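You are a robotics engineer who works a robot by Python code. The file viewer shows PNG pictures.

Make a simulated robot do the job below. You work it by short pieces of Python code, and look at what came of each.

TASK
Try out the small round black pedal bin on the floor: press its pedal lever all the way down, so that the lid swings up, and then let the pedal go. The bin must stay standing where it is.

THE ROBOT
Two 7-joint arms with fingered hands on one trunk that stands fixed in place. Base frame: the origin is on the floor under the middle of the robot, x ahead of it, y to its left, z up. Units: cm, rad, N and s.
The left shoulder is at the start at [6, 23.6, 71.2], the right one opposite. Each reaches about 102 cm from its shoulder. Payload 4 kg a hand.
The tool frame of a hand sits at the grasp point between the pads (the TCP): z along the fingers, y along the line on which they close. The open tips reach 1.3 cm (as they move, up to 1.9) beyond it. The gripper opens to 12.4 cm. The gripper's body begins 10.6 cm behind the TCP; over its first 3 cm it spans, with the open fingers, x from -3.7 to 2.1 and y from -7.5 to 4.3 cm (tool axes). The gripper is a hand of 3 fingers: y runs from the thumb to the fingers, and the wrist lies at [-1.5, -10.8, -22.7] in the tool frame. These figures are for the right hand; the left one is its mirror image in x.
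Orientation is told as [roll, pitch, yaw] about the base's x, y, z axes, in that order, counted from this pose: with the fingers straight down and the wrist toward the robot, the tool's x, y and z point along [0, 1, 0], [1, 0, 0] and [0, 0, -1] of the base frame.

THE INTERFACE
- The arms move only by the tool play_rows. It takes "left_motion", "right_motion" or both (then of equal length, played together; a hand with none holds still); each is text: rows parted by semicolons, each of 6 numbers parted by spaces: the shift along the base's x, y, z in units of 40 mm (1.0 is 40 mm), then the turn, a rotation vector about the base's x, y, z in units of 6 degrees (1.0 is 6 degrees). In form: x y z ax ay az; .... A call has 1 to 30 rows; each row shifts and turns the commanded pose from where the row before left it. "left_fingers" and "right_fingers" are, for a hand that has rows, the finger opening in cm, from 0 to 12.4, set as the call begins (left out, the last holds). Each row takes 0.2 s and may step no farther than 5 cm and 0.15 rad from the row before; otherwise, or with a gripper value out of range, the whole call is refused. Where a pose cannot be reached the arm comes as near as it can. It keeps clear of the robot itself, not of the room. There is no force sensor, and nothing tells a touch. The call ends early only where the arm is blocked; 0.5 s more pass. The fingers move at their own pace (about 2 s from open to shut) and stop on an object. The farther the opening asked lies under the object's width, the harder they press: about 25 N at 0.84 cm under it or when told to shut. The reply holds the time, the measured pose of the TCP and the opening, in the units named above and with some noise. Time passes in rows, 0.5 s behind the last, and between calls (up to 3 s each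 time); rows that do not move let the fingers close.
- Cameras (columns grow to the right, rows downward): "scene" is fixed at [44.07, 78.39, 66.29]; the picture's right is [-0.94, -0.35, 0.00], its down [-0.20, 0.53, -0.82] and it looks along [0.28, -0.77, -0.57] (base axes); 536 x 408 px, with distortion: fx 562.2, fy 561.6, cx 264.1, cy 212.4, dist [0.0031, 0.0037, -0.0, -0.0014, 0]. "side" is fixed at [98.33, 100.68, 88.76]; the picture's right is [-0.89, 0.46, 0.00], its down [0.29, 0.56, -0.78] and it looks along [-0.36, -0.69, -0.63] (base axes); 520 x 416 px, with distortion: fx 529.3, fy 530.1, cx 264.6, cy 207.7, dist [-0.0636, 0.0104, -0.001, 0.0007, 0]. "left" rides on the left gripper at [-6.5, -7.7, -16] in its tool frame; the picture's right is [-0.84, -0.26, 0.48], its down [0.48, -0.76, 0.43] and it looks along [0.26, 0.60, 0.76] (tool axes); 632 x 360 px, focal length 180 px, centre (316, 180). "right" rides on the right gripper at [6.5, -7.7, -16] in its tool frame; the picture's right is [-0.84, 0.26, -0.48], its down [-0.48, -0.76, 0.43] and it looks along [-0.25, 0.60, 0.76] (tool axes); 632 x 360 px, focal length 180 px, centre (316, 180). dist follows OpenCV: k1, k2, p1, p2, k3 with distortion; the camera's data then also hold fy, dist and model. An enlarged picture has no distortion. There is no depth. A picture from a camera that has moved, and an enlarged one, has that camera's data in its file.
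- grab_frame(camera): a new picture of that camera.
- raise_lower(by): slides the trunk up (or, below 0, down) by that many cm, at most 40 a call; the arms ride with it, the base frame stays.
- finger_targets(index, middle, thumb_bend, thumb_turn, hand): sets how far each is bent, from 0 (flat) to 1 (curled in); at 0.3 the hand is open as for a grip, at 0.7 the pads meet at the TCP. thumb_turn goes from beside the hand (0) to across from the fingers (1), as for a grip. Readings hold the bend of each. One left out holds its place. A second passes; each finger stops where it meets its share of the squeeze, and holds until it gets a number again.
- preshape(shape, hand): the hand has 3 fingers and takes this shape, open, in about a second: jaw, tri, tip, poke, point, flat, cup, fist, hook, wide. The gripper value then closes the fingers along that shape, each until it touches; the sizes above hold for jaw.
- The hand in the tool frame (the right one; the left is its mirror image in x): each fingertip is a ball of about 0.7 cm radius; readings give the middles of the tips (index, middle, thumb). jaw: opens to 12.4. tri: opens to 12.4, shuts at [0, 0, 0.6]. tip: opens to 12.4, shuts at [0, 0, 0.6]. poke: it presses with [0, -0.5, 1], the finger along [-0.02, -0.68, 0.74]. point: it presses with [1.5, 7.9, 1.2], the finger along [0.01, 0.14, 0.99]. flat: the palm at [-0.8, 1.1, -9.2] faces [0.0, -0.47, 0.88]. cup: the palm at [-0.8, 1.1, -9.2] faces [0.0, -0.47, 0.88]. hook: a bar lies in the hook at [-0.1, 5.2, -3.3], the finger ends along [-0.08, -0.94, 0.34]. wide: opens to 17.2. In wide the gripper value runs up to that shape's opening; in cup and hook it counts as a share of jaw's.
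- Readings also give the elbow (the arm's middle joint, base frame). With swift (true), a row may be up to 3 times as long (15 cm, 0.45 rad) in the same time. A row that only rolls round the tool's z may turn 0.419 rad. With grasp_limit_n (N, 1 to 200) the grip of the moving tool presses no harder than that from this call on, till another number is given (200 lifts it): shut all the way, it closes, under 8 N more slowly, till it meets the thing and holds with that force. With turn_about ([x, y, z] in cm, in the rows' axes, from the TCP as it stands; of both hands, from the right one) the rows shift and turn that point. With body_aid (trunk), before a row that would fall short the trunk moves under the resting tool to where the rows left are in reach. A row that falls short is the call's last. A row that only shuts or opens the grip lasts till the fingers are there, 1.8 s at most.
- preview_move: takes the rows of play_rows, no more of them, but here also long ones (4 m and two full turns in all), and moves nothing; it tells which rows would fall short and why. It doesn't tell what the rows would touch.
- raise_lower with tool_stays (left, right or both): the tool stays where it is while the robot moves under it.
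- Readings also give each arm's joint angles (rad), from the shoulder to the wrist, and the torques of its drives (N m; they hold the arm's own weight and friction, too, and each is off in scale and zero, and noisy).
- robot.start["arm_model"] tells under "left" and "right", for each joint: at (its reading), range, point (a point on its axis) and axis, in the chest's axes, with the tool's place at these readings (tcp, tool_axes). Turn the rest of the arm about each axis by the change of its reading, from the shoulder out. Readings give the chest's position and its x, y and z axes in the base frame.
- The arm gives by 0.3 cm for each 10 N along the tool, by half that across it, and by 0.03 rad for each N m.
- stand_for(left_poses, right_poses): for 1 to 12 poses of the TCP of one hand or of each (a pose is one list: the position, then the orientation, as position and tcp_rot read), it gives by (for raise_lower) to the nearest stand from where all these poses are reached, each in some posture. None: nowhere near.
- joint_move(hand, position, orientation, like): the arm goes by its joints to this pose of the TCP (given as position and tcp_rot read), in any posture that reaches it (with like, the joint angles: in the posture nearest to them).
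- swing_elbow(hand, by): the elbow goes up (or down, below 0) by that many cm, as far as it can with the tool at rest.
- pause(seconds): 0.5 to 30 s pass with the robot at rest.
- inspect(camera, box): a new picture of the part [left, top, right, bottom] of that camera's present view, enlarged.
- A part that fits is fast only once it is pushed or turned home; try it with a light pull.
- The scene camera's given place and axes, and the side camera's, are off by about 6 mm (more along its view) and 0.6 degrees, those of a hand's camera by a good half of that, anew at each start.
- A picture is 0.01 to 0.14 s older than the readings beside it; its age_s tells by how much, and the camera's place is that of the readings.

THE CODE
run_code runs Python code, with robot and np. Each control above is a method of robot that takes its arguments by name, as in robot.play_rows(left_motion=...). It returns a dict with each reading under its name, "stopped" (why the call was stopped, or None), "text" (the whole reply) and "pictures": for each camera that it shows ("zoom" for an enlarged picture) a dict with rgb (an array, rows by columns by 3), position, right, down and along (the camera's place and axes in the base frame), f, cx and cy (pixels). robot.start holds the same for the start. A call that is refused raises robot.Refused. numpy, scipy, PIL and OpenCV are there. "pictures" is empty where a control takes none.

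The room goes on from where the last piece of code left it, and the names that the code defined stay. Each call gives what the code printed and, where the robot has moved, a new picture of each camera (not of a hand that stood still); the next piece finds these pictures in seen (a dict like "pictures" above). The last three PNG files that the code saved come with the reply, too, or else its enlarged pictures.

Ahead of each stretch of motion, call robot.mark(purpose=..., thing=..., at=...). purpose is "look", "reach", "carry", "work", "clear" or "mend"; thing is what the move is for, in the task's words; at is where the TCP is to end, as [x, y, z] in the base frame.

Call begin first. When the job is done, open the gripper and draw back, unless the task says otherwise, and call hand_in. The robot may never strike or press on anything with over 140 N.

Request:
begin()

```text
The code runs in /workdir/runs/start0.
time_s: 0.0
left_position: [46.88, 42.85, 29.8]
left_tcp_rot: [-0.002, 0.0, 0.001]
left_gripper_width: 12.36
left_shape: jaw
left_bend: [0.3, 0.3, 0.3, 0.98]
left_fingertips: [[-0.84, 6.87, 0.48], [0.9, 6.85, 0.47], [0.04, -6.93, 0.18]]
left_joint angles: [0.667, 0.77, -0.049, 2.231, -0.372, -0.6, -0.419]
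left_joint torques: [-3.86, -14.21, 2.84, -1.43, -0.04, -0.77, 0.05]
left_elbow: [29.76, 50.27, 88.92]
right_position: [72.03, 1.18, 29.04]
right_tcp_rot: [-0.001, 0.002, 0.0]
right_gripper_width: 12.38
right_shape: jaw
right_bend: [0.3, 0.3, 0.3, 0.98]
right_fingertips: [[0.8, 6.88, 0.46], [-0.88, 6.89, 0.53], [-0.04, -6.88, 0.18]]
right_joint angles: [-0.374, 1.309, -0.15, 1.447, 1.187, -0.379, -1.002]
right_joint torques: [-7.65, -27.01, -0.55, -6.62, -0.3, -0.55, 0.07]
right_elbow: [42.95, -12.74, 82.27]
trunk travel left (down, up): [-7.5, 51.5]
chest position: [0.2, 0.19, 71.2]
chest axes: [[1.0, 0.0004, -0.0024], [-0.0004, 1.0, -0.0013], [0.0024, 0.0013, 1.0]]
at 0 s; pictures: scene, right, left, side
```

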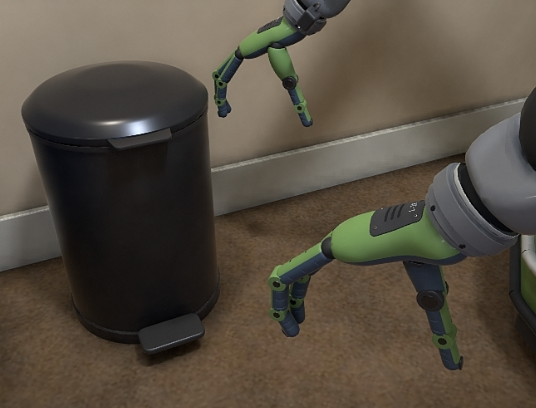

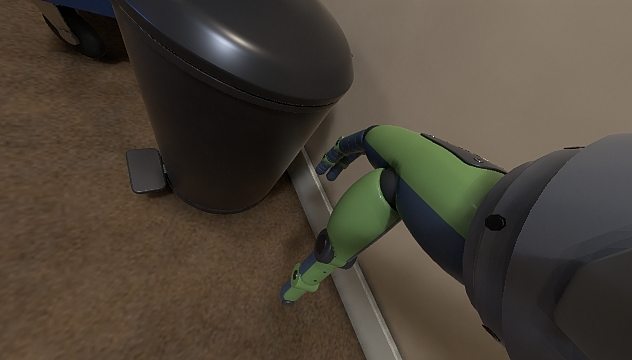

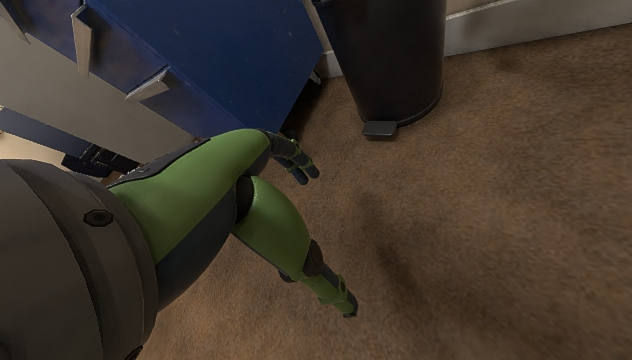

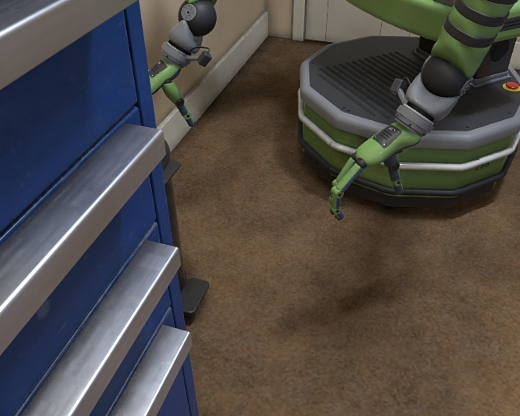

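```python
from PIL import Image
print(robot.start.keys())
for k,p in robot.start['pictures'].items():
    print(k,{a:(b if a!='rgb' else b.shape) for a,b in p.items()})
Z={}
Z['scene']=robot.inspect(camera='scene',box=[115,290,235,380])['pictures']['zoom']
Z['right']=robot.inspect(camera='right',box=[105,130,205,210])['pictures']['zoom']
Z['left']=robot.inspect(camera='left',box=[345,100,425,160])['pictures']['zoom']
Z['side']=robot.inspect(camera='side',box=[155,260,235,330])['pictures']['zoom']
for k,p in Z.items():
    print(k,{a:(b if a!='rgb' else b.shape) for a,b in p.items()})
```

```text
dict_keys(['stopped', 'text', 'time_s', 'left_position', 'left_tcp_rot', 'left_gripper_width', 'left_shape', 'left_bend', 'left_fingertips', 'left_joint angles', 'left_joint torques', 'left_elbow', 'right_position', 'right_tcp_rot', 'right_gripper_width', 'right_shape', 'right_bend', 'right_fingertips', 'right_joint angles', 'right_joint torques', 'right_elbow', 'trunk travel left (down, up)', 'chest position', 'chest axes', 'pictures', 'arm_model'])
scene {'position': array([44.07, 78.39, 66.29]), 'right': array([-0.9384, -0.3455,  0.    ]), 'down': array([-0.1964,  0.5334, -0.8227]), 'along': array([ 0.2843, -0.7721, -0.5684]), 'f': 562.2, 'cx': 264.1, 'cy': 212.4, 'fy': 561.6, 'dist': array([ 0.0031,  0.0037, -0.    , -0.0014,  0.    ]), 'model': 'radial', 'age_s': 0.125, 'rgb': (408, 536, 3)}
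right {'position': array([64.48,  7.72, 45.14]), 'right': array([ 0.2569, -0.8372,  0.4828]), 'down': array([-0.7605, -0.4834, -0.4335]), 'along': array([ 0.5963, -0.2559, -0.7609]), 'f': 179.8, 'cx': 316.0, 'cy': 180.0, 'age_s': 0.108, 'rgb': (360, 632, 3)}
left {'position': array([39.17, 36.38, 45.6 ]), 'right': array([-0.2566, -0.8378, -0.482 ]), 'down': array([-0.7603,  0.4828, -0.4346]), 'along': array([ 0.5968,  0.2549, -0.7609]), 'f': 179.8, 'cx': 316.0, 'cy': 180.0, 'age_s': 0.107, 'rgb': (360, 632, 3)}
side {'position': array([ 98.33, 100.68,  88.76]), 'right': array([-0.8863,  0.4632,  0.    ]), 'down': array([ 0.2924,  0.5595, -0.7755]), 'along': array([-0.3592, -0.6873, -0.6313]), 'f': 529.3, 'cx': 264.6, 'cy': 207.7, 'fy': 530.1, 'dist': array([-0.0636,  0.0104, -0.001 ,  0.0007,  0.    ]), 'model': 'radial', 'age_s': 0.1, 'rgb': (416, 520, 3)}
scene {'position': array([44.07, 78.39, 66.29]), 'right': array([-0.9384, -0.3455,  0.    ]), 'down': array([-0.1964,  0.5334, -0.8227]), 'along': array([ 0.2843, -0.7721, -0.5684]), 'f': 2513.9, 'cx': 665.6, 'cy': -344.4, 'age_s': 0.125, 'rgb': (408, 536, 3)}
right {'position': array([64.48,  7.72, 45.14]), 'right': array([ 0.2569, -0.8372,  0.4828]), 'down': array([-0.7605, -0.4834, -0.4335]), 'along': array([ 0.5963, -0.2559, -0.7609]), 'f': 809.1, 'cx': 1040.5, 'cy': 225.0, 'age_s': 0.108, 'rgb': (360, 632, 3)}
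left {'position': array([39.17, 36.38, 45.6 ]), 'right': array([-0.2566, -0.8378, -0.482 ]), 'down': array([-0.7603,  0.4828, -0.4346]), 'along': array([ 0.5968,  0.2549, -0.7609]), 'f': 1078.8, 'cx': -98.0, 'cy': 480.0, 'age_s': 0.107, 'rgb': (360, 632, 3)}
side {'position': array([ 98.33, 100.68,  88.76]), 'right': array([-0.8863,  0.4632,  0.    ]), 'down': array([ 0.2924,  0.5595, -0.7755]), 'along': array([-0.3592, -0.6873, -0.6313]), 'f': 3124.0, 'cx': 673.2, 'cy': -308.7, 'age_s': 0.1, 'rgb': (417, 520, 3)}
at 0 s; pictures: 003_zoom.png, 004_zoom.png, 005_zoom.png
```

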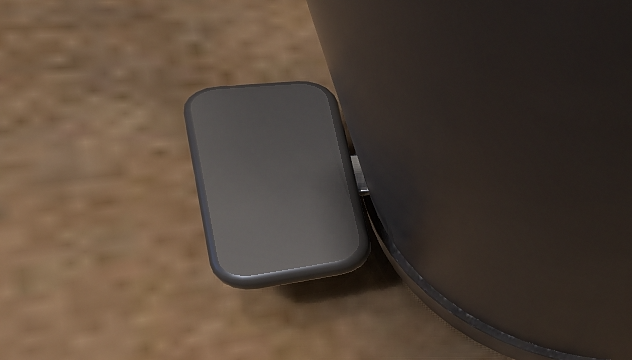

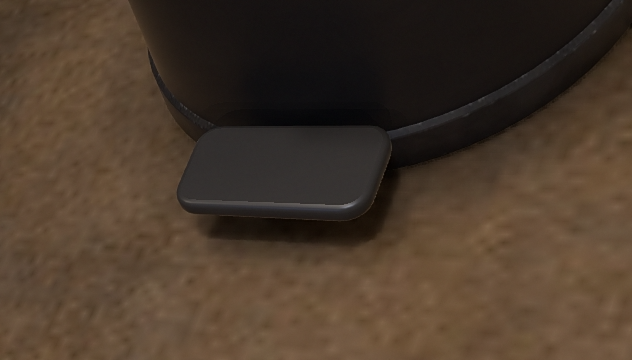

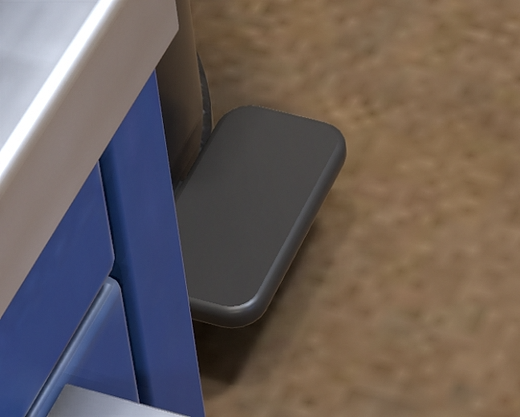

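```python
Image.fromarray(Z['scene']['rgb']).resize((1072,816),Image.LANCZOS).save('a.png')
Z['scene2']=robot.inspect(camera='scene',box=[0,40,300,380])['pictures']['zoom']
Image.fromarray(Z['scene2']['rgb']).resize((1072,816),Image.LANCZOS).save('b.png')
print({a:(b if a!='rgb' else b.shape) for a,b in Z['scene2'].items()})
Image.fromarray(robot.start['pictures']['right']['rgb']).resize((1264,720),Image.LANCZOS).save('c.png')
print(robot.start['arm_model'])
```

```text
{'position': array([44.07, 78.39, 66.29]), 'right': array([-0.9384, -0.3455,  0.    ]), 'down': array([-0.1964,  0.5334, -0.8227]), 'along': array([ 0.2843, -0.7721, -0.5684]), 'f': 674.6, 'cx': 335.1, 'cy': 207.0, 'age_s': 0.125, 'rgb': (408, 536, 3)}
{'left': {'at': [0.66619, 0.77039, -0.04904, 2.23105, -0.37158, -0.60109, -0.41958], 'range': [[-2.25147, 2.25147], [-1.46608, 2.05949], [-2.56563, 2.56563], [0.03491, 2.56563], [-2.86234, 2.86234], [-2.00713, 2.00713], [-3.00197, 3.00197]], 'point': [[5.87, 17.58, -16.1], [5.83, 23.46, 0.08], [12.34, 31.21, 6.38], [29.65, 50.14, 17.89], [33.67, 49.95, 6.04], [35.89, 44.18, -18.45], [40.12, 44.19, -24.03]], 'axis': [[-0.0023, 0.3416, 0.9398], [-0.6174, 0.7388, -0.2701], [-0.5462, -0.6497, -0.5287], [-0.6444, 0.7292, -0.2303], [-0.0877, 0.2286, 0.9696], [-0.3247, 0.9136, -0.2448], [-0.6049, -0.0016, 0.7963]], 'slides': [False, False, False, False, False, False, False], 'tcp': [46.73, 42.71, -41.09], 'tool_axes': [[-0.0004, 1.0, 0.0017], [1.0, 0.0004, 0.0039], [0.0039, 0.0017, -1.0]]}, 'right': {'at': [-0.3742, 1.30987, -0.15062, 1.44653, 1.18682, -0.37856, -1.00199], 'range': [[-2.25147, 2.25147], [-1.46608, 2.05949], [-2.56563, 2.56563], [0.03491, 2.56563], [-2.86234, 2.86234], [-2.00713, 2.00713], [-3.00197, 3.00197]], 'point': [[5.87, -17.73, -16.15], [5.83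, -23.65, 0.01], [16.54, -20.76, 4.38], [42.7, -12.88, 10.98], [50.86, -8.35, 2.63], [61.05, -0.45, -19.09], [65.29, -0.43, -24.66]], 'axis': [[0.0023, 0.3442, -0.9389], [-0.3663, 0.8739, 0.3195], [0.8984, 0.2428, 0.3659], [-0.3258, 0.9272, 0.1847], [0.4035, 0.3131, -0.8598], [0.6707, 0.5379, 0.5107], [0.605, 0.0016, -0.7962]], 'slides': [False, False, False, False, False, False, False], 'tcp': [71.9, 1.11, -41.71], 'tool_axes': [[-0.0002, 1.0, 0.0018], [1.0, 0.0002, 0.004], [0.004, 0.0018, -1.0]]}}
at 0 s; pictures: a.png, b.png, c.png
```

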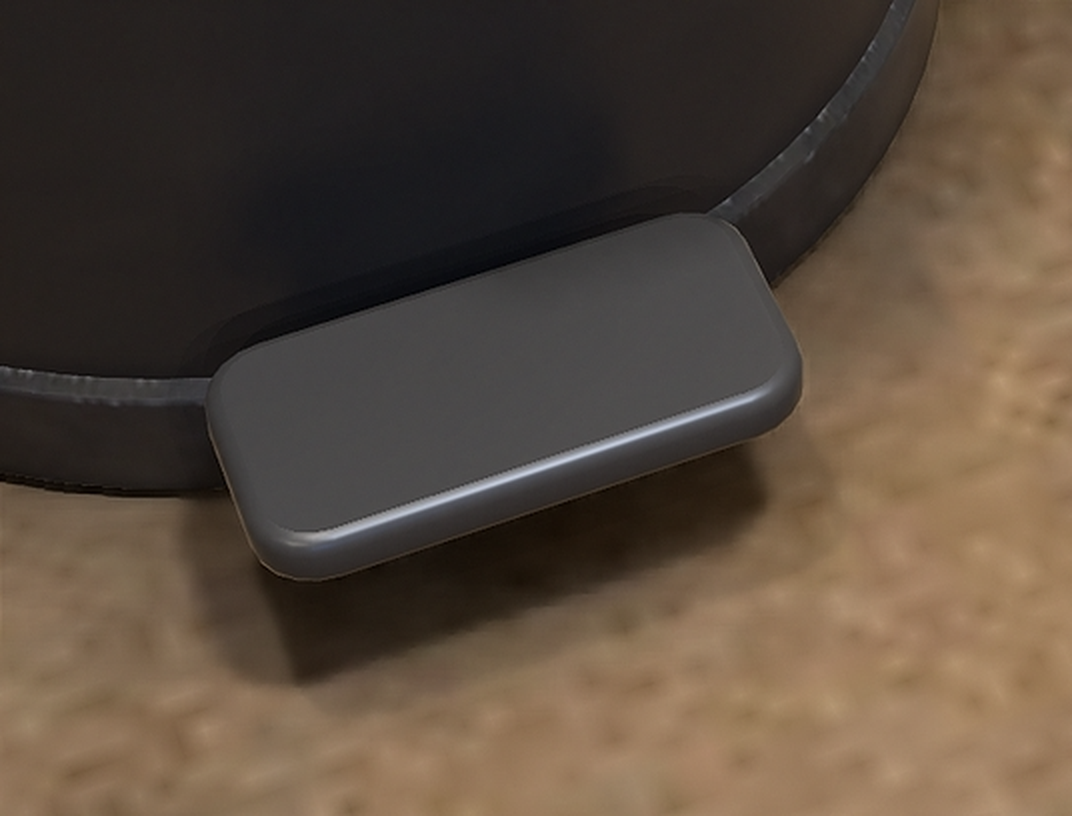

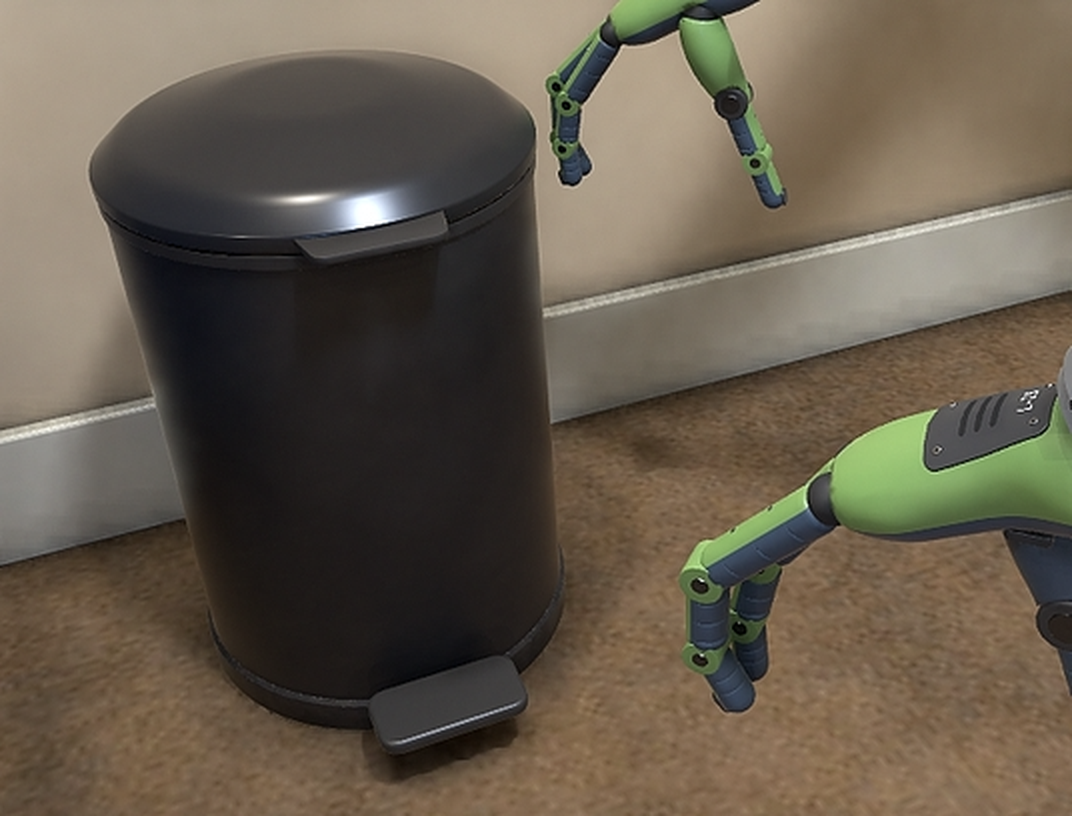

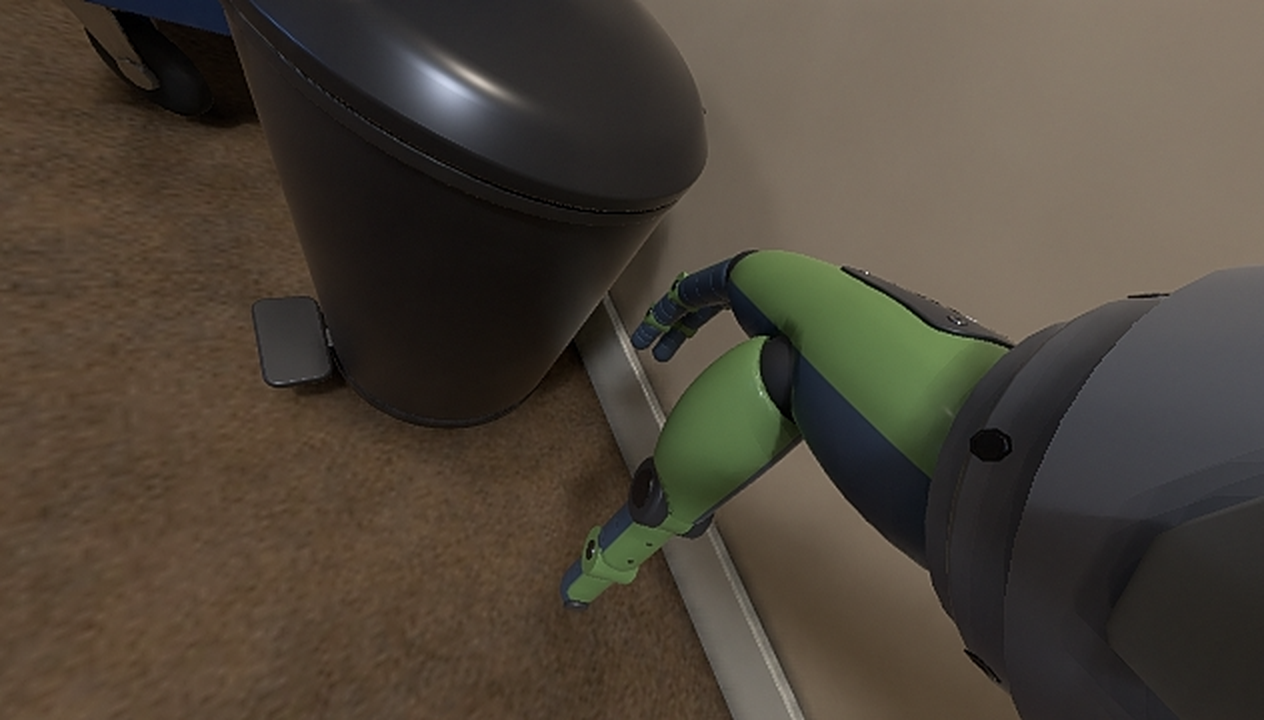

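```python
def ray(p,u,v):
    d=p['right']*(u-p['cx'])/p['f']+p['down']*(v-p['cy'])/p.get('fy',p['f'])+p['along']
    return np.array(p['position'],float),d/np.linalg.norm(d)
def tri(rs):
    A=np.zeros((3,3));b=np.zeros(3)
    for o,d in rs:
        M=np.eye(3)-np.outer(d,d);A+=M;b+=M@o
    x=np.linalg.solve(A,b)
    return x,[round(float(np.linalg.norm(np.cross(x-o,d))),2) for o,d in rs]
def onz(r,z):
    o,d=r;return o+d*(z-o[2])/d[2]
def proj(p,X):
    v=np.array(X,float)-p['position'];w=v@p['along']
    return np.array([p['cx']+p['f']*(v@p['right'])/w,p['cy']+p.get('fy',p['f'])*(v@p['down'])/w])
rs=[ray(Z['scene'],250,186),ray(Z['right'],272,180),ray(Z['left'],286,165),ray(Z['side'],255,207)]
print(tri(rs)); print(tri(rs[1:3])); print(tri(rs[:3]))
c,_=tri(rs)
for nm,pts in dict(scene=[(102,180),(362,100),(398,190),(138,272)],right=[(192,90),(332,82),(364,258),(218,280)],left=[(208,127),(392,126),(365,207),(175,199)],side=[(232,101),(344,128),(250,313)]).items():
    print(nm,[np.round(onz(ray(Z[nm],*q),c[2]),1) for q in pts])
S=robot.start['pictures']
from scipy.optimize import least_squares
def circ(P):
    P=np.array(P)[:,:2]
    r=least_squares(lambda q:np.linalg.norm(P-q[:2],axis=1)-q[2],[*P.mean(0),10]);return np.round(r.x,2),np.round(r.fun,2)
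print('base',circ([onz(ray(Z['scene2'],u/2,v/2),0) for u,v in [(218,660),(250,697),(300,720),(350,728),(530,664),(555,632),(565,600)]]))
print('base r',circ([onz(ray(S['right'],u/2,v/2),0) for u,v in [(345,385),(380,412),(420,425),(460,426),(500,417),(520,404)]]))
for z in (28,30,32,34,36):
    print(z,circ([onz(ray(Z['scene2'],u/2,v/2),z) for u,v in [(93,190),(120,225),(180,246),(250,254),(470,216),(515,187),(535,160)]]),
      circ([onz(ray(S['right'],u/2,v/2),z) for u,v in [(260,35),(320,90),(400,142),(500,186),(600,210),(660,207),(695,183)]]))
print('wall',[np.round(onz(ray(Z['scene2'],u/2,v/2),0),1) for u,v in [(0,565),(180,520),(555,424),(1070,292)]])
```

```text
(array([77.41993623, 27.18417019,  3.77512066]), [0.44, 0.68, 0.55, 0.6])
(array([77.75681229, 26.99804682,  3.54121801]), [0.54, 0.54])
(array([77.89463217, 27.08276028,  3.2781278 ]), [0.11, 0.53, 0.58])
scene [array([82.4, 29.1,  3.8]), array([75.9, 22.7,  3.8]), array([72.9, 26.1,  3.8]), array([79.2, 32.2,  3.8])]
right [array([80.2, 32. ,  3.8]), array([83.4, 28.7,  3.8]), array([76.7, 22.6,  3.8]), array([73.6, 25.9,  3.8])]
left [array([82. , 28.6,  3.8]), array([75.6, 22.2,  3.8]), array([72.3, 25.3,  3.8]), array([78.8, 31.9,  3.8])]
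side [array([75.6, 21.9,  3.8]), array([72.5, 25.1,  3.8]), array([78.8, 31.6,  3.8])]
base (array([88.1 , 17.01, 12.57]), array([ 0.03, -0.02, -0.03,  0.02,  0.  ,  0.03, -0.03]))
base r (array([89.41, 17.11, 13.02]), array([-0.01,  0.03,  0.  , -0.08,  0.09, -0.04]))
28 (array([96.92,  4.85, 14.99]), array([-0.01,  0.07, -0.03, -0.07,  0.09, -0.01, -0.04])) (array([103.97,  22.17,  20.56]), array([-0.18,  0.12,  0.18, -0.02, -0.12, -0.05,  0.07]))
30 (array([94.16,  8.69, 14.21]), array([-0.01,  0.07, -0.03, -0.07,  0.08, -0.01, -0.04])) (array([99.36, 20.48, 18.16]), array([-0.16,  0.1 ,  0.16, -0.02, -0.1 , -0.05,  0.07]))
32 (array([91.4 , 12.53, 13.43]), array([-0.01,  0.07, -0.03, -0.06,  0.08, -0.01, -0.03])) (array([94.76, 18.8 , 15.76]), array([-0.14,  0.09,  0.14, -0.02, -0.09, -0.04,  0.06]))
34 (array([88.64, 16.37, 12.64]), array([-0.01,  0.06, -0.03, -0.06,  0.07, -0.01, -0.03])) (array([90.15, 17.11, 13.36]), array([-0.12,  0.07,  0.12, -0.01, -0.08, -0.03,  0.05]))
36 (array([85.88, 20.22, 11.86]), array([-0.01,  0.06, -0.03, -0.06,  0.07, -0.01, -0.03])) (array([85.54, 15.42, 10.96]), array([-0.09,  0.06,  0.1 , -0.01, -0.06, -0.03,  0.04]))
wall [array([117.2,  24.1,   0. ]), array([107.9,  15.1,   0. ]), array([86. , -6.8,  0. ]), array([ 47.3, -45.4,   0. ])]
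at 0 s; pictures: none, as the robot has not moved
```

```python
from scipy.spatial.transform import Rotation as Rot
print('wheel',onz(ray(S['right'],97,57),0), onz(ray(S['left'],320,86),0))
print('cab corner', [np.round(onz(ray(S['left'],278,130),z),1) for z in (8,12,16)])
# front vertical edge of the cabinet from left and side cameras
def plane(p,a,b):
    o,d1=ray(p,*a);_,d2=ray(p,*b);n=np.cross(d1,d2);return o,n/np.linalg.norm(n)
for z in (15,30,50):
    A=[];b=[]
    for o,n in (plane(S['left'],(278,130),(120,0)),plane(S['side'],(137,0),(199,415))):
        A.append(n[:2]);b.append(n@o-n[2]*z)
    print(z,np.linalg.solve(A,b))
R0=np.array([[0,1,0],[1,0,0],[0,0,-1.]]).T
uin=np.array([0.715,-0.699,0]);C=np.array([88.7,17.0,0])
def orient(yaw,lean):
    ax=np.cross([0,0,-1],uin)
    return Rot.from_rotvec(ax*np.radians(lean))*Rot.from_euler('z',yaw,degrees=True)
def rows_to(p0,r0,wps):
    out=[];p=np.array(p0,float);r=r0
    for q,rq in wps:
        out.append(' '.join('%.4f'%v for v in [*((np.array(q)-p)/4),*((rq*r.inv()).as_rotvec()/np.radians(6))]))
        p=np.array(q,float);r=rq
    return '; '.join(out)
p0=np.array(robot.start['left_position']);r0=Rot.from_euler('xyz',robot.start['left_tcp_rot'])
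for yaw,lean in [(0,25),(15,25),(25,25),(15,32),(25,32)]:
    r=orient(yaw,lean);M=r.as_matrix()@R0
    T=np.array([77.1,27.7,1.2])
    print(yaw,lean,np.round(r.as_euler('xyz'),3),'wrist',np.round(T+M@[1.5,-10.8,-22.7],1),'cam',np.round(T+M@[-6.5,-7.7,-16],1))
    print('  radial clear',[round(float(np.linalg.norm((T+M@q-C)[:2])-12.6),1) for q in ([-1.7,4.7,-3.5],[-1.7,5.2,-5],[-2.4,4.5,-10],[-1.5,1.4,0.5])])
    print(robot.preview_move(left_motion=rows_to(p0,r0,[(T+[-1,1,7],r),(T,r)]))['text'])
```

```text
wheel [98.95005472 54.66625822  0.        ] [121.97331906  35.02745814   0.        ]
cab corner [array([99.4, 57.2,  8. ]), array([93., 55., 12.]), array([86.6, 52.8, 16. ])]
15 [85.942826   52.38672872]
30 [86.37525061 54.03054956]
50 [86.95181676 56.22231067]
0 25 [-0.315 -0.307  0.049] wrist [60.  35.3 18.1] cam [64.6 25.9 15.3]
  radial clear [0.6, 1.0, 3.0, 1.1]
every row is in reach
left fingertips at the last pose, as now bent (base frame): [[83.7, 27.0, 3.1], [83.8, 28.6, 2.6], [70.6, 27.2, -1.0]]
15 25 [-0.381 -0.217  0.304] wrist [59.9 32.6 18.9] cam [66.4 24.3 16.4]
  radial clear [1.4, 1.9, 3.6, 1.1]
every row is in reach
left fingertips at the last pose, as now bent (base frame): [[83.8, 28.7, 2.6], [83.5, 30.3, 1.9], [70.7, 25.5, -0.4]]
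25 25 [-0.411 -0.15   0.468] wrist [60.2 30.9 19.6] cam [67.8 23.5 17.1]
  radial clear [2.1, 2.7, 4.2, 1.2]
every row is in reach
left fingertips at the last pose, as now bent (base frame): [[83.6, 29.9, 2.1], [83.0, 31.3, 1.5], [71.0, 24.5, 0.0]]
15 32 [-0.493 -0.274  0.331] wrist [58.4 34.  16.9] cam [65.1 25.5 15.7]
  radial clear [2.0, 2.7, 4.9, 1.2]
every row is in reach
left fingertips at the last pose, as now bent (base frame): [[83.7, 28.9, 3.0], [83.4, 30.4, 2.3], [70.9, 25.4, -0.8]]
25 32 [-0.529 -0.188  0.487] wrist [58.6 32.4 17.7] cam [66.4 24.8 16.6]
  radial clear [2.6, 3.4, 5.5, 1.3]
every row is in reach
left fingertips at the last pose, as now bent (base frame): [[83.5, 30.0, 2.5], [83.0, 31.3, 1.7], [71.2, 24.4, -0.2]]
at 0 s; pictures: scene, side
```

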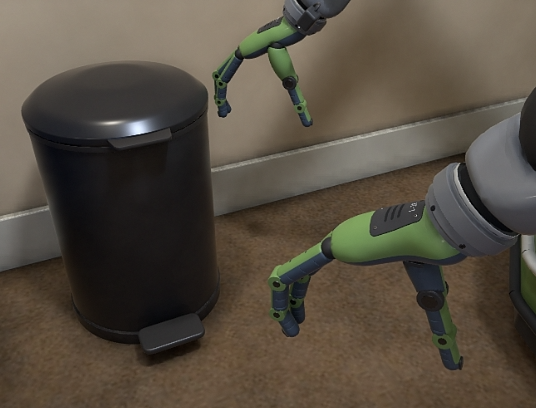

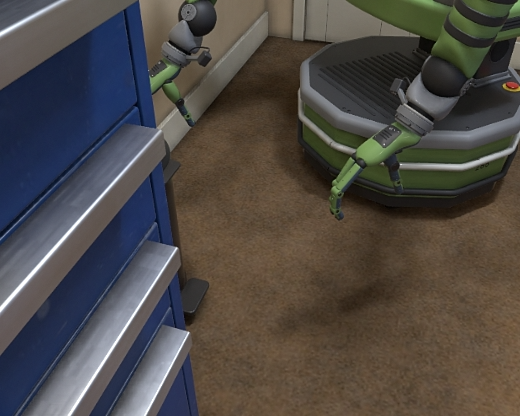

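```python
rp=orient(25,23)
H=np.array([76.6,28.3,8.0])
def bez(P,t):
    P=[np.array(q,float) for q in P]
    while len(P)>1:P=[(1-t)*a+t*b for a,b in zip(P,P[1:])]
    return P[0]
n=15;wps=[]
rv=(rp*r0.inv()).as_rotvec()
for i in range(1,n+1):
    t=i/n;s=0.5*t+0.5*(3*t*t-2*t**3)
    wps.append((bez([p0,[73.5,30.5,17],H],s),Rot.from_rotvec(rv*min(1,s*1.15))*r0))
print(np.round([np.linalg.norm(b[0]-a[0]) for a,b in zip([(p0,r0)]+wps,wps)],1))
rows=rows_to(p0,r0,wps)
pv=robot.preview_move(left_motion=rows)['text'];print(pv)
if 'every row is in reach' in pv:
    robot.mark(purpose='reach',thing='pedal lever of the pedal bin',at=H.tolist())
    res=robot.play_rows(left_motion=rows,left_fingers=0)
    print(res['text'])
```

```text
[2.5 3.1 3.5 3.8 3.9 3.8 3.6 3.3 2.9 2.6 2.2 1.8 1.4 1.1 0.8]
every row is in reach
left fingertips at the last pose, as now bent (base frame): [[83.1, 30.4, 8.8], [82.5, 31.9, 8.2], [70.5, 25.1, 6.9]]
time_s: 4.5
left_position: [76.56, 28.32, 8.0]
left_tcp_rot: [-0.378, -0.137, 0.457]
left_gripper_width: 0.03
left_shape: jaw
left_bend: [0.71, 0.71, 0.67, 1.0]
left_fingertips: [[-0.79, 0.37, 0.45], [0.94, 0.33, 0.56], [-0.02, -1.1, 0.82]]
left_joint angles: [0.494, 1.651, 0.182, 1.07, -0.058, -0.497, -0.134]
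left_joint torques: [-6.33, -17.38, 4.12, -2.86, -0.08, -0.79, -0.06]
left_elbow: [40.8, 38.55, 58.37]
right_position: [72.01, 1.15, 29.04]
right_tcp_rot: [-0.001, 0.004, 0.0]
right_gripper_width: 12.38
right_shape: jaw
right_bend: [0.3, 0.3, 0.3, 0.98]
right_fingertips: [[0.8, 6.88, 0.46], [-0.88, 6.89, 0.53], [-0.04, -6.88, 0.18]]
right_joint angles: [-0.377, 1.309, -0.152, 1.447, 1.19, -0.379, -1.005]
right_joint torques: [-7.84, -26.91, -0.6, -6.68, -0.32, -0.54, 0.08]
right_elbow: [42.68, -12.4, 81.9]
left joints allow a turn about the tool's z of: [0.349, -1.571]
trunk travel left (down, up): [-7.5, 51.5]
chest position: [0.24, 0.16, 71.2]
chest axes: [[1.0, 0.0, -0.0029], [0.0, 1.0, -0.0009], [0.0029, 0.0009, 1.0]]
at 4 s; pictures: scene, left, side
```

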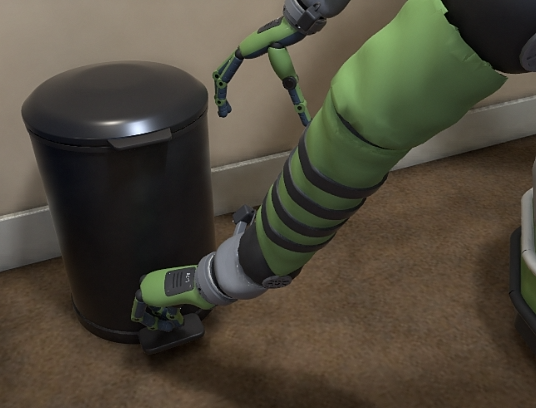

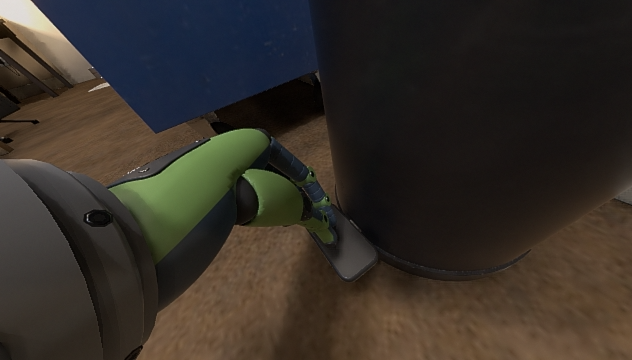

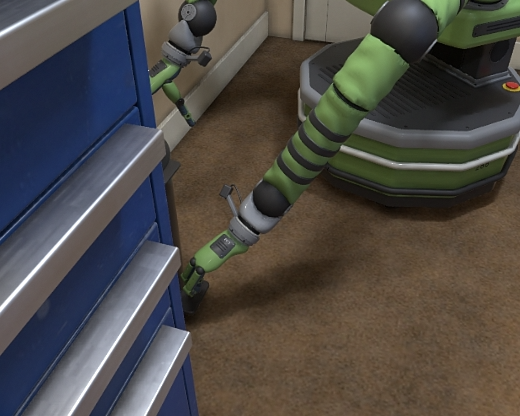

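```python
from PIL import ImageDraw
def tips(res):
    M=Rot.from_euler('xyz',res['left_tcp_rot']).as_matrix()@R0
    return np.array([np.array(res['left_position'])+M@q for q in res['left_fingertips']])
print(tips(res).round(2))
pc=np.array([77.7,27.1,3.5]);tg=np.array([0.707,0.707,0]);ou=np.array([-0.707,0.707,0])
corn=[pc+a*4.55*tg+b*2.25*ou for a,b in [(1,1),(1,-1),(-1,-1),(-1,1)]]
def show(cam,box,fn,res,over=True):
    p=robot.inspect(camera=cam,box=box)['pictures']['zoom']
    im=Image.fromarray(np.clip(255*(p['rgb']/255.)**0.7,0,255).astype('uint8'));im=im.resize((im.width*2,im.height*2),Image.LANCZOS);d=ImageDraw.Draw(im)
    if over:
        for t in tips(res):
            u,v=2*proj(p,t);d.ellipse([u-4,v-4,u+4,v+4],outline='red')
        d.line([tuple(2*proj(p,q)) for q in corn+corn[:1]],fill='yellow')
    im.save(fn);return p
Y={}
Y['left']=show('left',[270,170,420,300],'a.png',res)
Y['scene']=show('scene',[115,275,235,375],'b.png',res)
Y['side']=show('side',[155,255,235,330],'c.png',res)
```

```text
[[77.3  27.68  7.93]
 [76.67 29.12  7.19]
 [75.82 27.6   7.1 ]]
at 4 s; pictures: a.png, b.png, c.png
```

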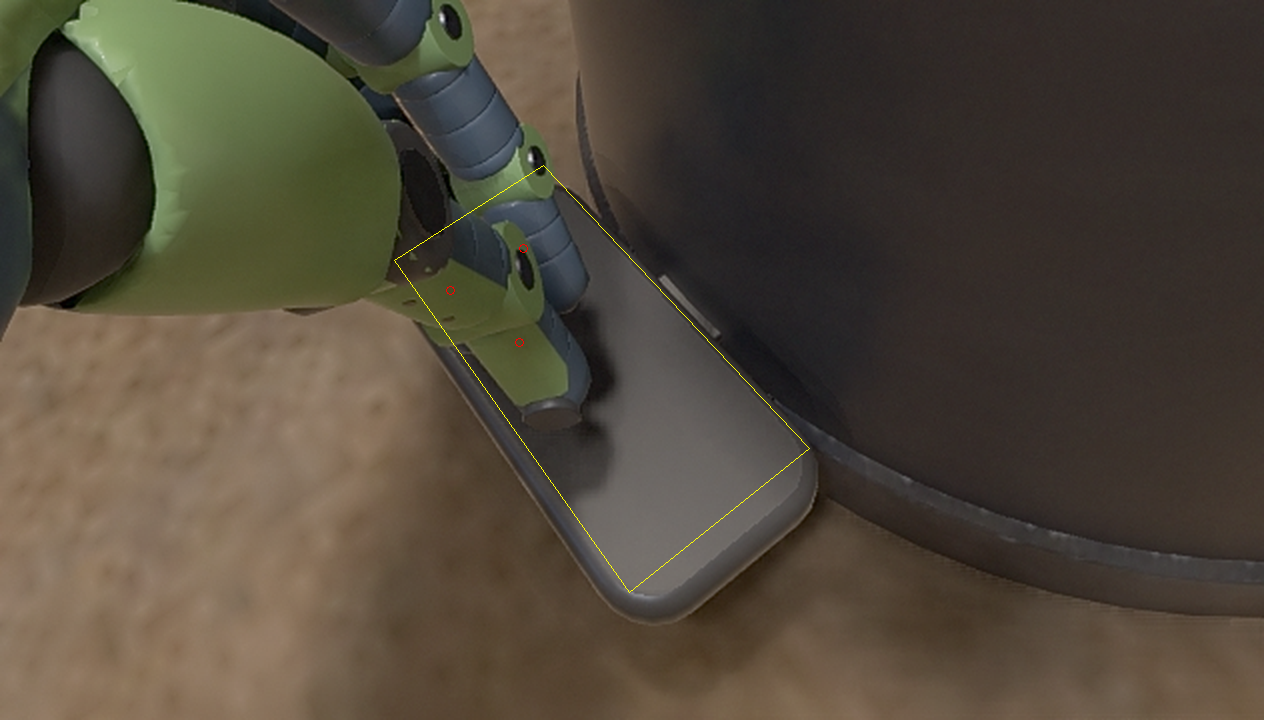

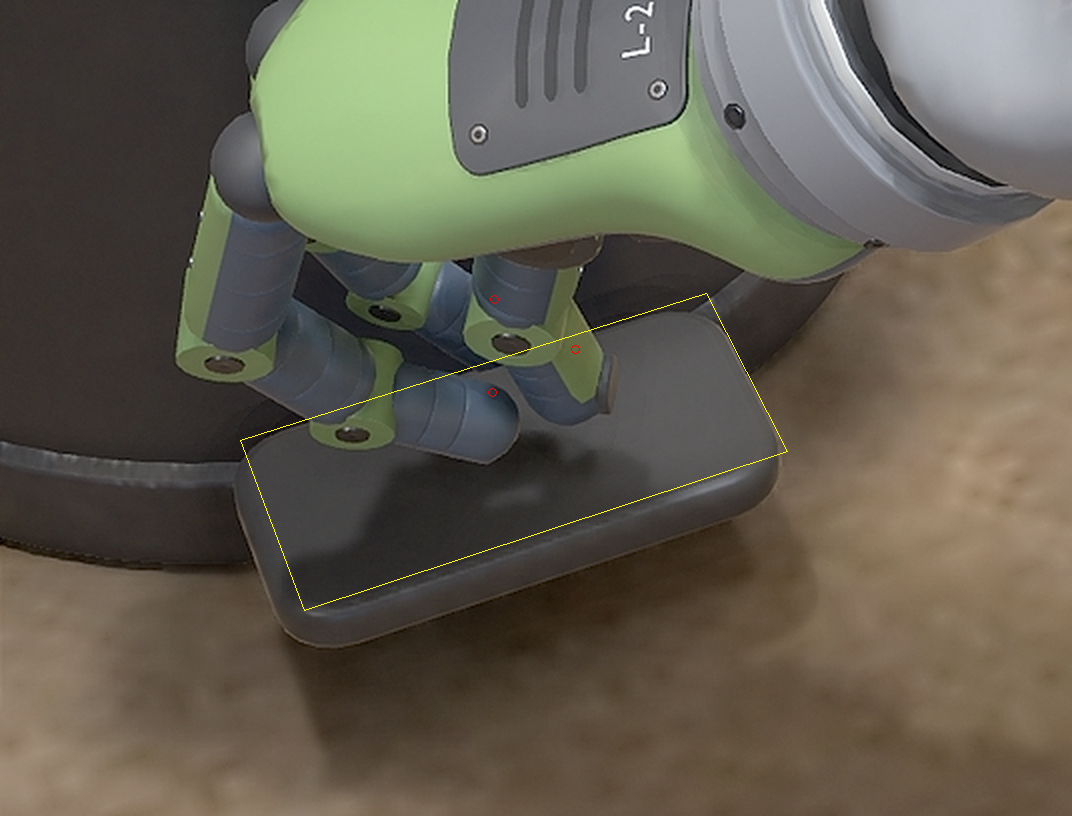

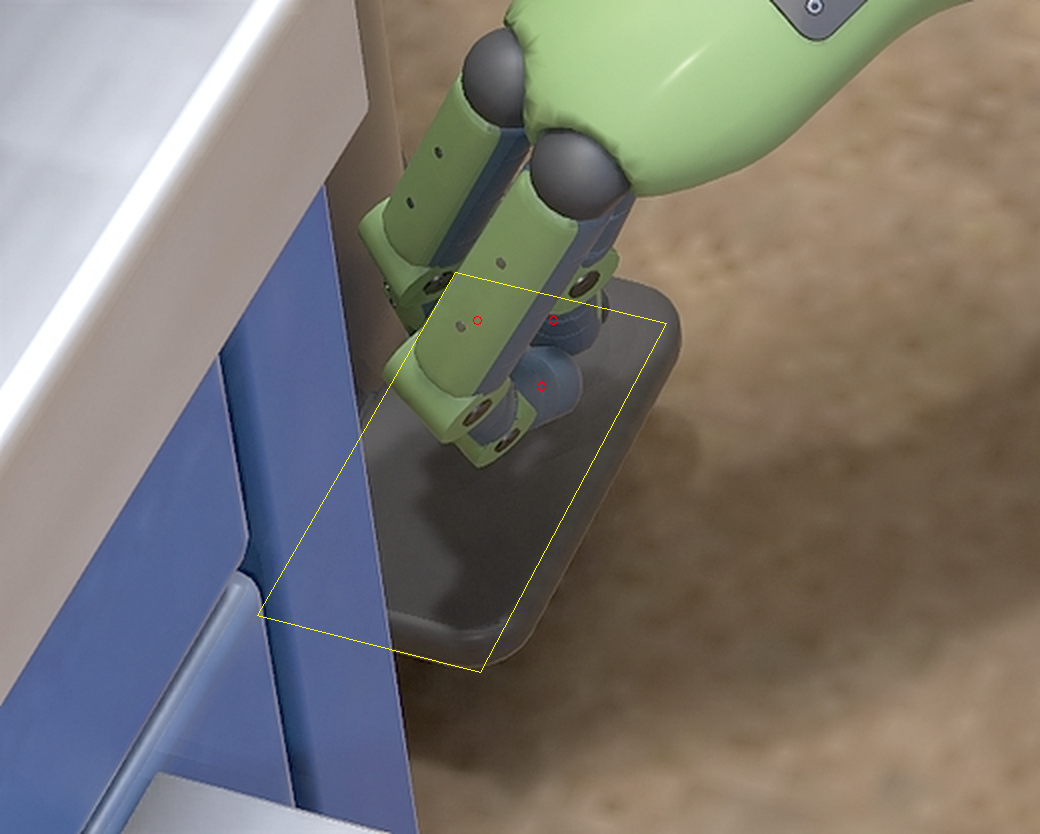

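```python
hover=res
cmd=H.copy()
path=[[77.0,27.9,7.3],[77.35,27.55,6.5],[77.45,27.45,5.8]]+[[77.45,27.45,z] for z in (5.3,4.9,4.5,4.1,3.7,3.3)]
robot.mark(purpose='work',thing='pedal lever of the pedal bin',at=path[-1])
res=robot.play_rows(left_motion=rows_to(cmd,rp,[(q,rp) for q in path]))
cmd=np.array(path[-1]);print(res['text']);print(tips(res).round(2))
Y['left']=show('left',[270,170,420,300],'a.png',res)
Y['scene']=show('scene',[115,275,235,375],'b.png',res)
Image.fromarray(robot.grab_frame(camera='right')['pictures']['right']['rgb']).save('c.png')
```

```text
time_s: 6.8
left_position: [77.39, 27.39, 3.67]
left_tcp_rot: [-0.376, -0.141, 0.46]
left_gripper_width: 0.01
left_shape: jaw
left_bend: [0.71, 0.71, 0.71, 1.0]
left_fingertips: [[-0.65, 0.17, 0.56], [0.99, 0.24, 0.38], [0.06, -0.28, 0.69]]
left_joint angles: [0.483, 1.81, 0.19, 0.824, -0.096, -0.412, -0.112]
left_joint torques: [-3.74, -13.88, 1.99, -2.96, 0.13, -0.14, -0.21]
left_elbow: [39.35, 35.03, 52.96]
right_position: [72.02, 1.13, 29.04]
right_tcp_rot: [-0.001, 0.004, 0.0]
right_gripper_width: 12.38
right_shape: jaw
right_bend: [0.3, 0.3, 0.3, 0.98]
right_fingertips: [[0.8, 6.88, 0.46], [-0.88, 6.89, 0.53], [-0.04, -6.88, 0.18]]
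right_joint angles: [-0.375, 1.311, -0.152, 1.445, 1.192, -0.377, -1.007]
right_joint torques: [-7.81, -27.6, -0.52, -6.2, -0.36, -0.59, 0.09]
right_elbow: [42.68, -12.4, 81.9]
left joints allow a turn about the tool's z of: [0.175, -1.047]
trunk travel left (down, up): [-7.5, 51.5]
chest position: [0.2, 0.14, 71.19]
chest axes: [[1.0, 0.0, -0.0024], [0.0, 1.0, -0.0006], [0.0024, 0.0006, 1.0]]
[[77.94 26.76  3.41]
 [77.35 28.24  2.99]
 [77.31 27.13  2.97]]
at 7 s; pictures: scene, left, side, a.png, b.png, c.png
```

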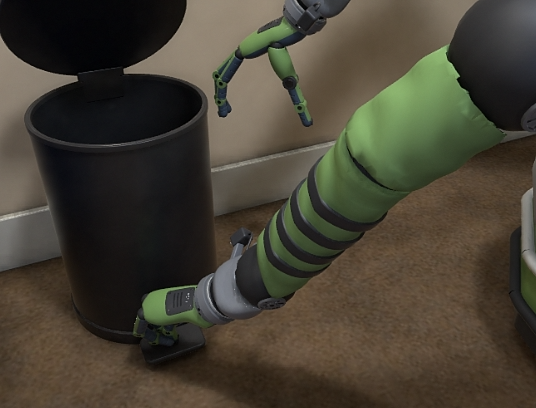

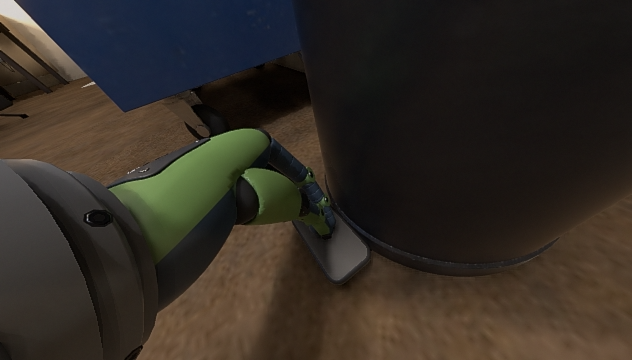

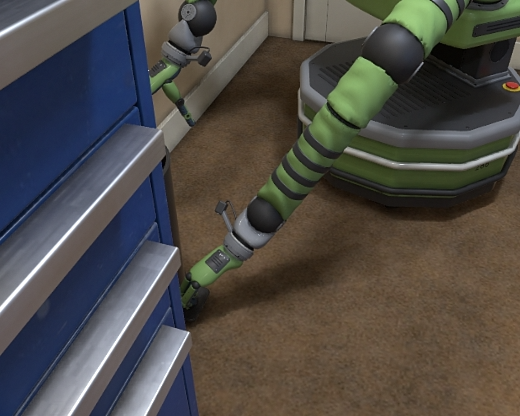

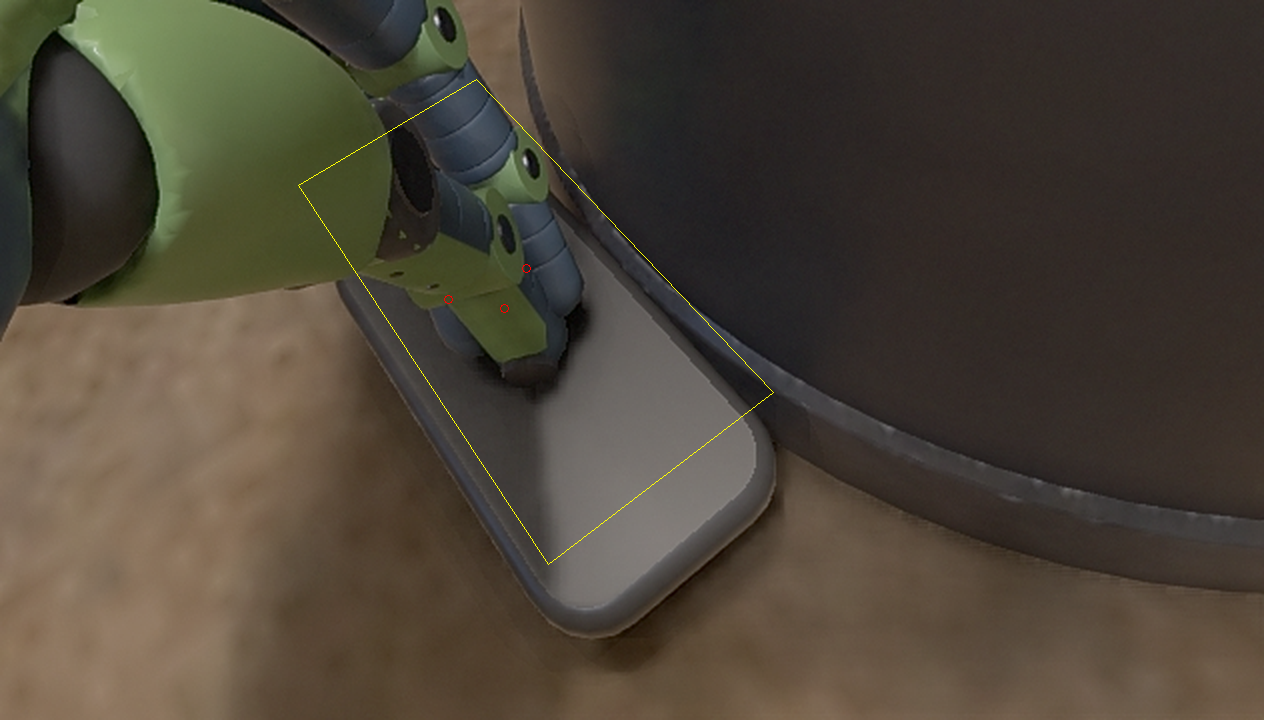

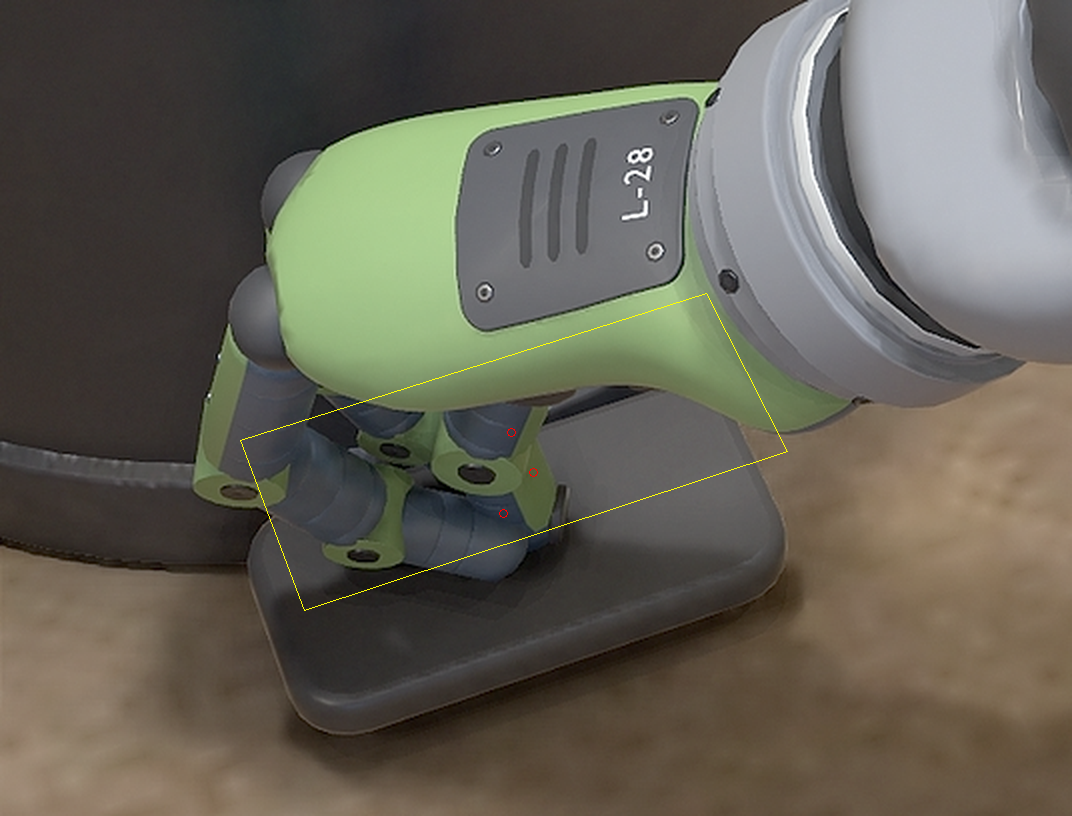

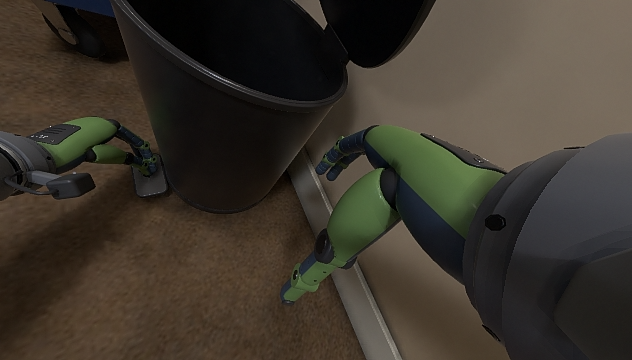

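```python
st1=dict(res=res,scene=robot.grab_frame(camera='scene')['pictures']['scene'],right=robot.grab_frame(camera='right')['pictures']['right'],zs=Y['scene'])
path=[[77.45,27.45,z] for z in (3.05,2.85,2.65,2.5)]
robot.mark(purpose='work',thing='pedal lever of the pedal bin',at=path[-1])
res=robot.play_rows(left_motion=rows_to(cmd,rp,[(q,rp) for q in path]))
cmd=np.array(path[-1]);print(res['text']);print(tips(res).round(2))
st2=dict(res=res,scene=robot.grab_frame(camera='scene')['pictures']['scene'],right=robot.grab_frame(camera='right')['pictures']['right'])
Y['left']=show('left',[270,170,420,300],'a.png',res)
st2['zs']=show('scene',[115,275,235,375],'b.png',res)
Image.fromarray(np.vstack([st1['right']['rgb'],st2['right']['rgb']])).save('c.png')
```

```text
time_s: 8.2
left_position: [77.55, 27.35, 3.01]
left_tcp_rot: [-0.376, -0.14, 0.46]
left_gripper_width: 0.01
left_shape: jaw
left_bend: [0.71, 0.71, 0.71, 1.0]
left_fingertips: [[-0.65, 0.17, 0.56], [0.99, 0.24, 0.38], [0.06, -0.28, 0.69]]
left_joint angles: [0.485, 1.838, 0.197, 0.778, -0.115, -0.393, -0.103]
left_joint torques: [-2.7, -12.52, 0.3, -3.45, 0.38, -0.01, -0.38]
left_elbow: [39.52, 34.54, 52.24]
right_position: [72.06, 1.18, 29.14]
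right_tcp_rot: [-0.001, 0.004, 0.0]
right_gripper_width: 12.38
right_shape: jaw
right_bend: [0.3, 0.3, 0.3, 0.98]
right_fingertips: [[0.8, 6.88, 0.46], [-0.88, 6.89, 0.53], [-0.04, -6.88, 0.18]]
right_joint angles: [-0.375, 1.311, -0.152, 1.447, 1.192, -0.379, -1.005]
right_joint torques: [-7.58, -26.42, -0.76, -6.91, -0.28, -0.48, 0.05]
right_elbow: [42.68, -12.4, 81.9]
left joints allow a turn about the tool's z of: [0.175, -1.047]
trunk travel left (down, up): [-7.5, 51.5]
chest position: [0.16, -0.03, 71.32]
chest axes: [[1.0, -0.0001, -0.0021], [0.0001, 1.0, -0.0005], [0.0021, 0.0005, 1.0]]
[[78.1  26.72  2.75]
 [77.51 28.2   2.33]
 [77.47 27.09  2.31]]
at 8 s; pictures: scene, left, side, a.png, b.png, c.png
```

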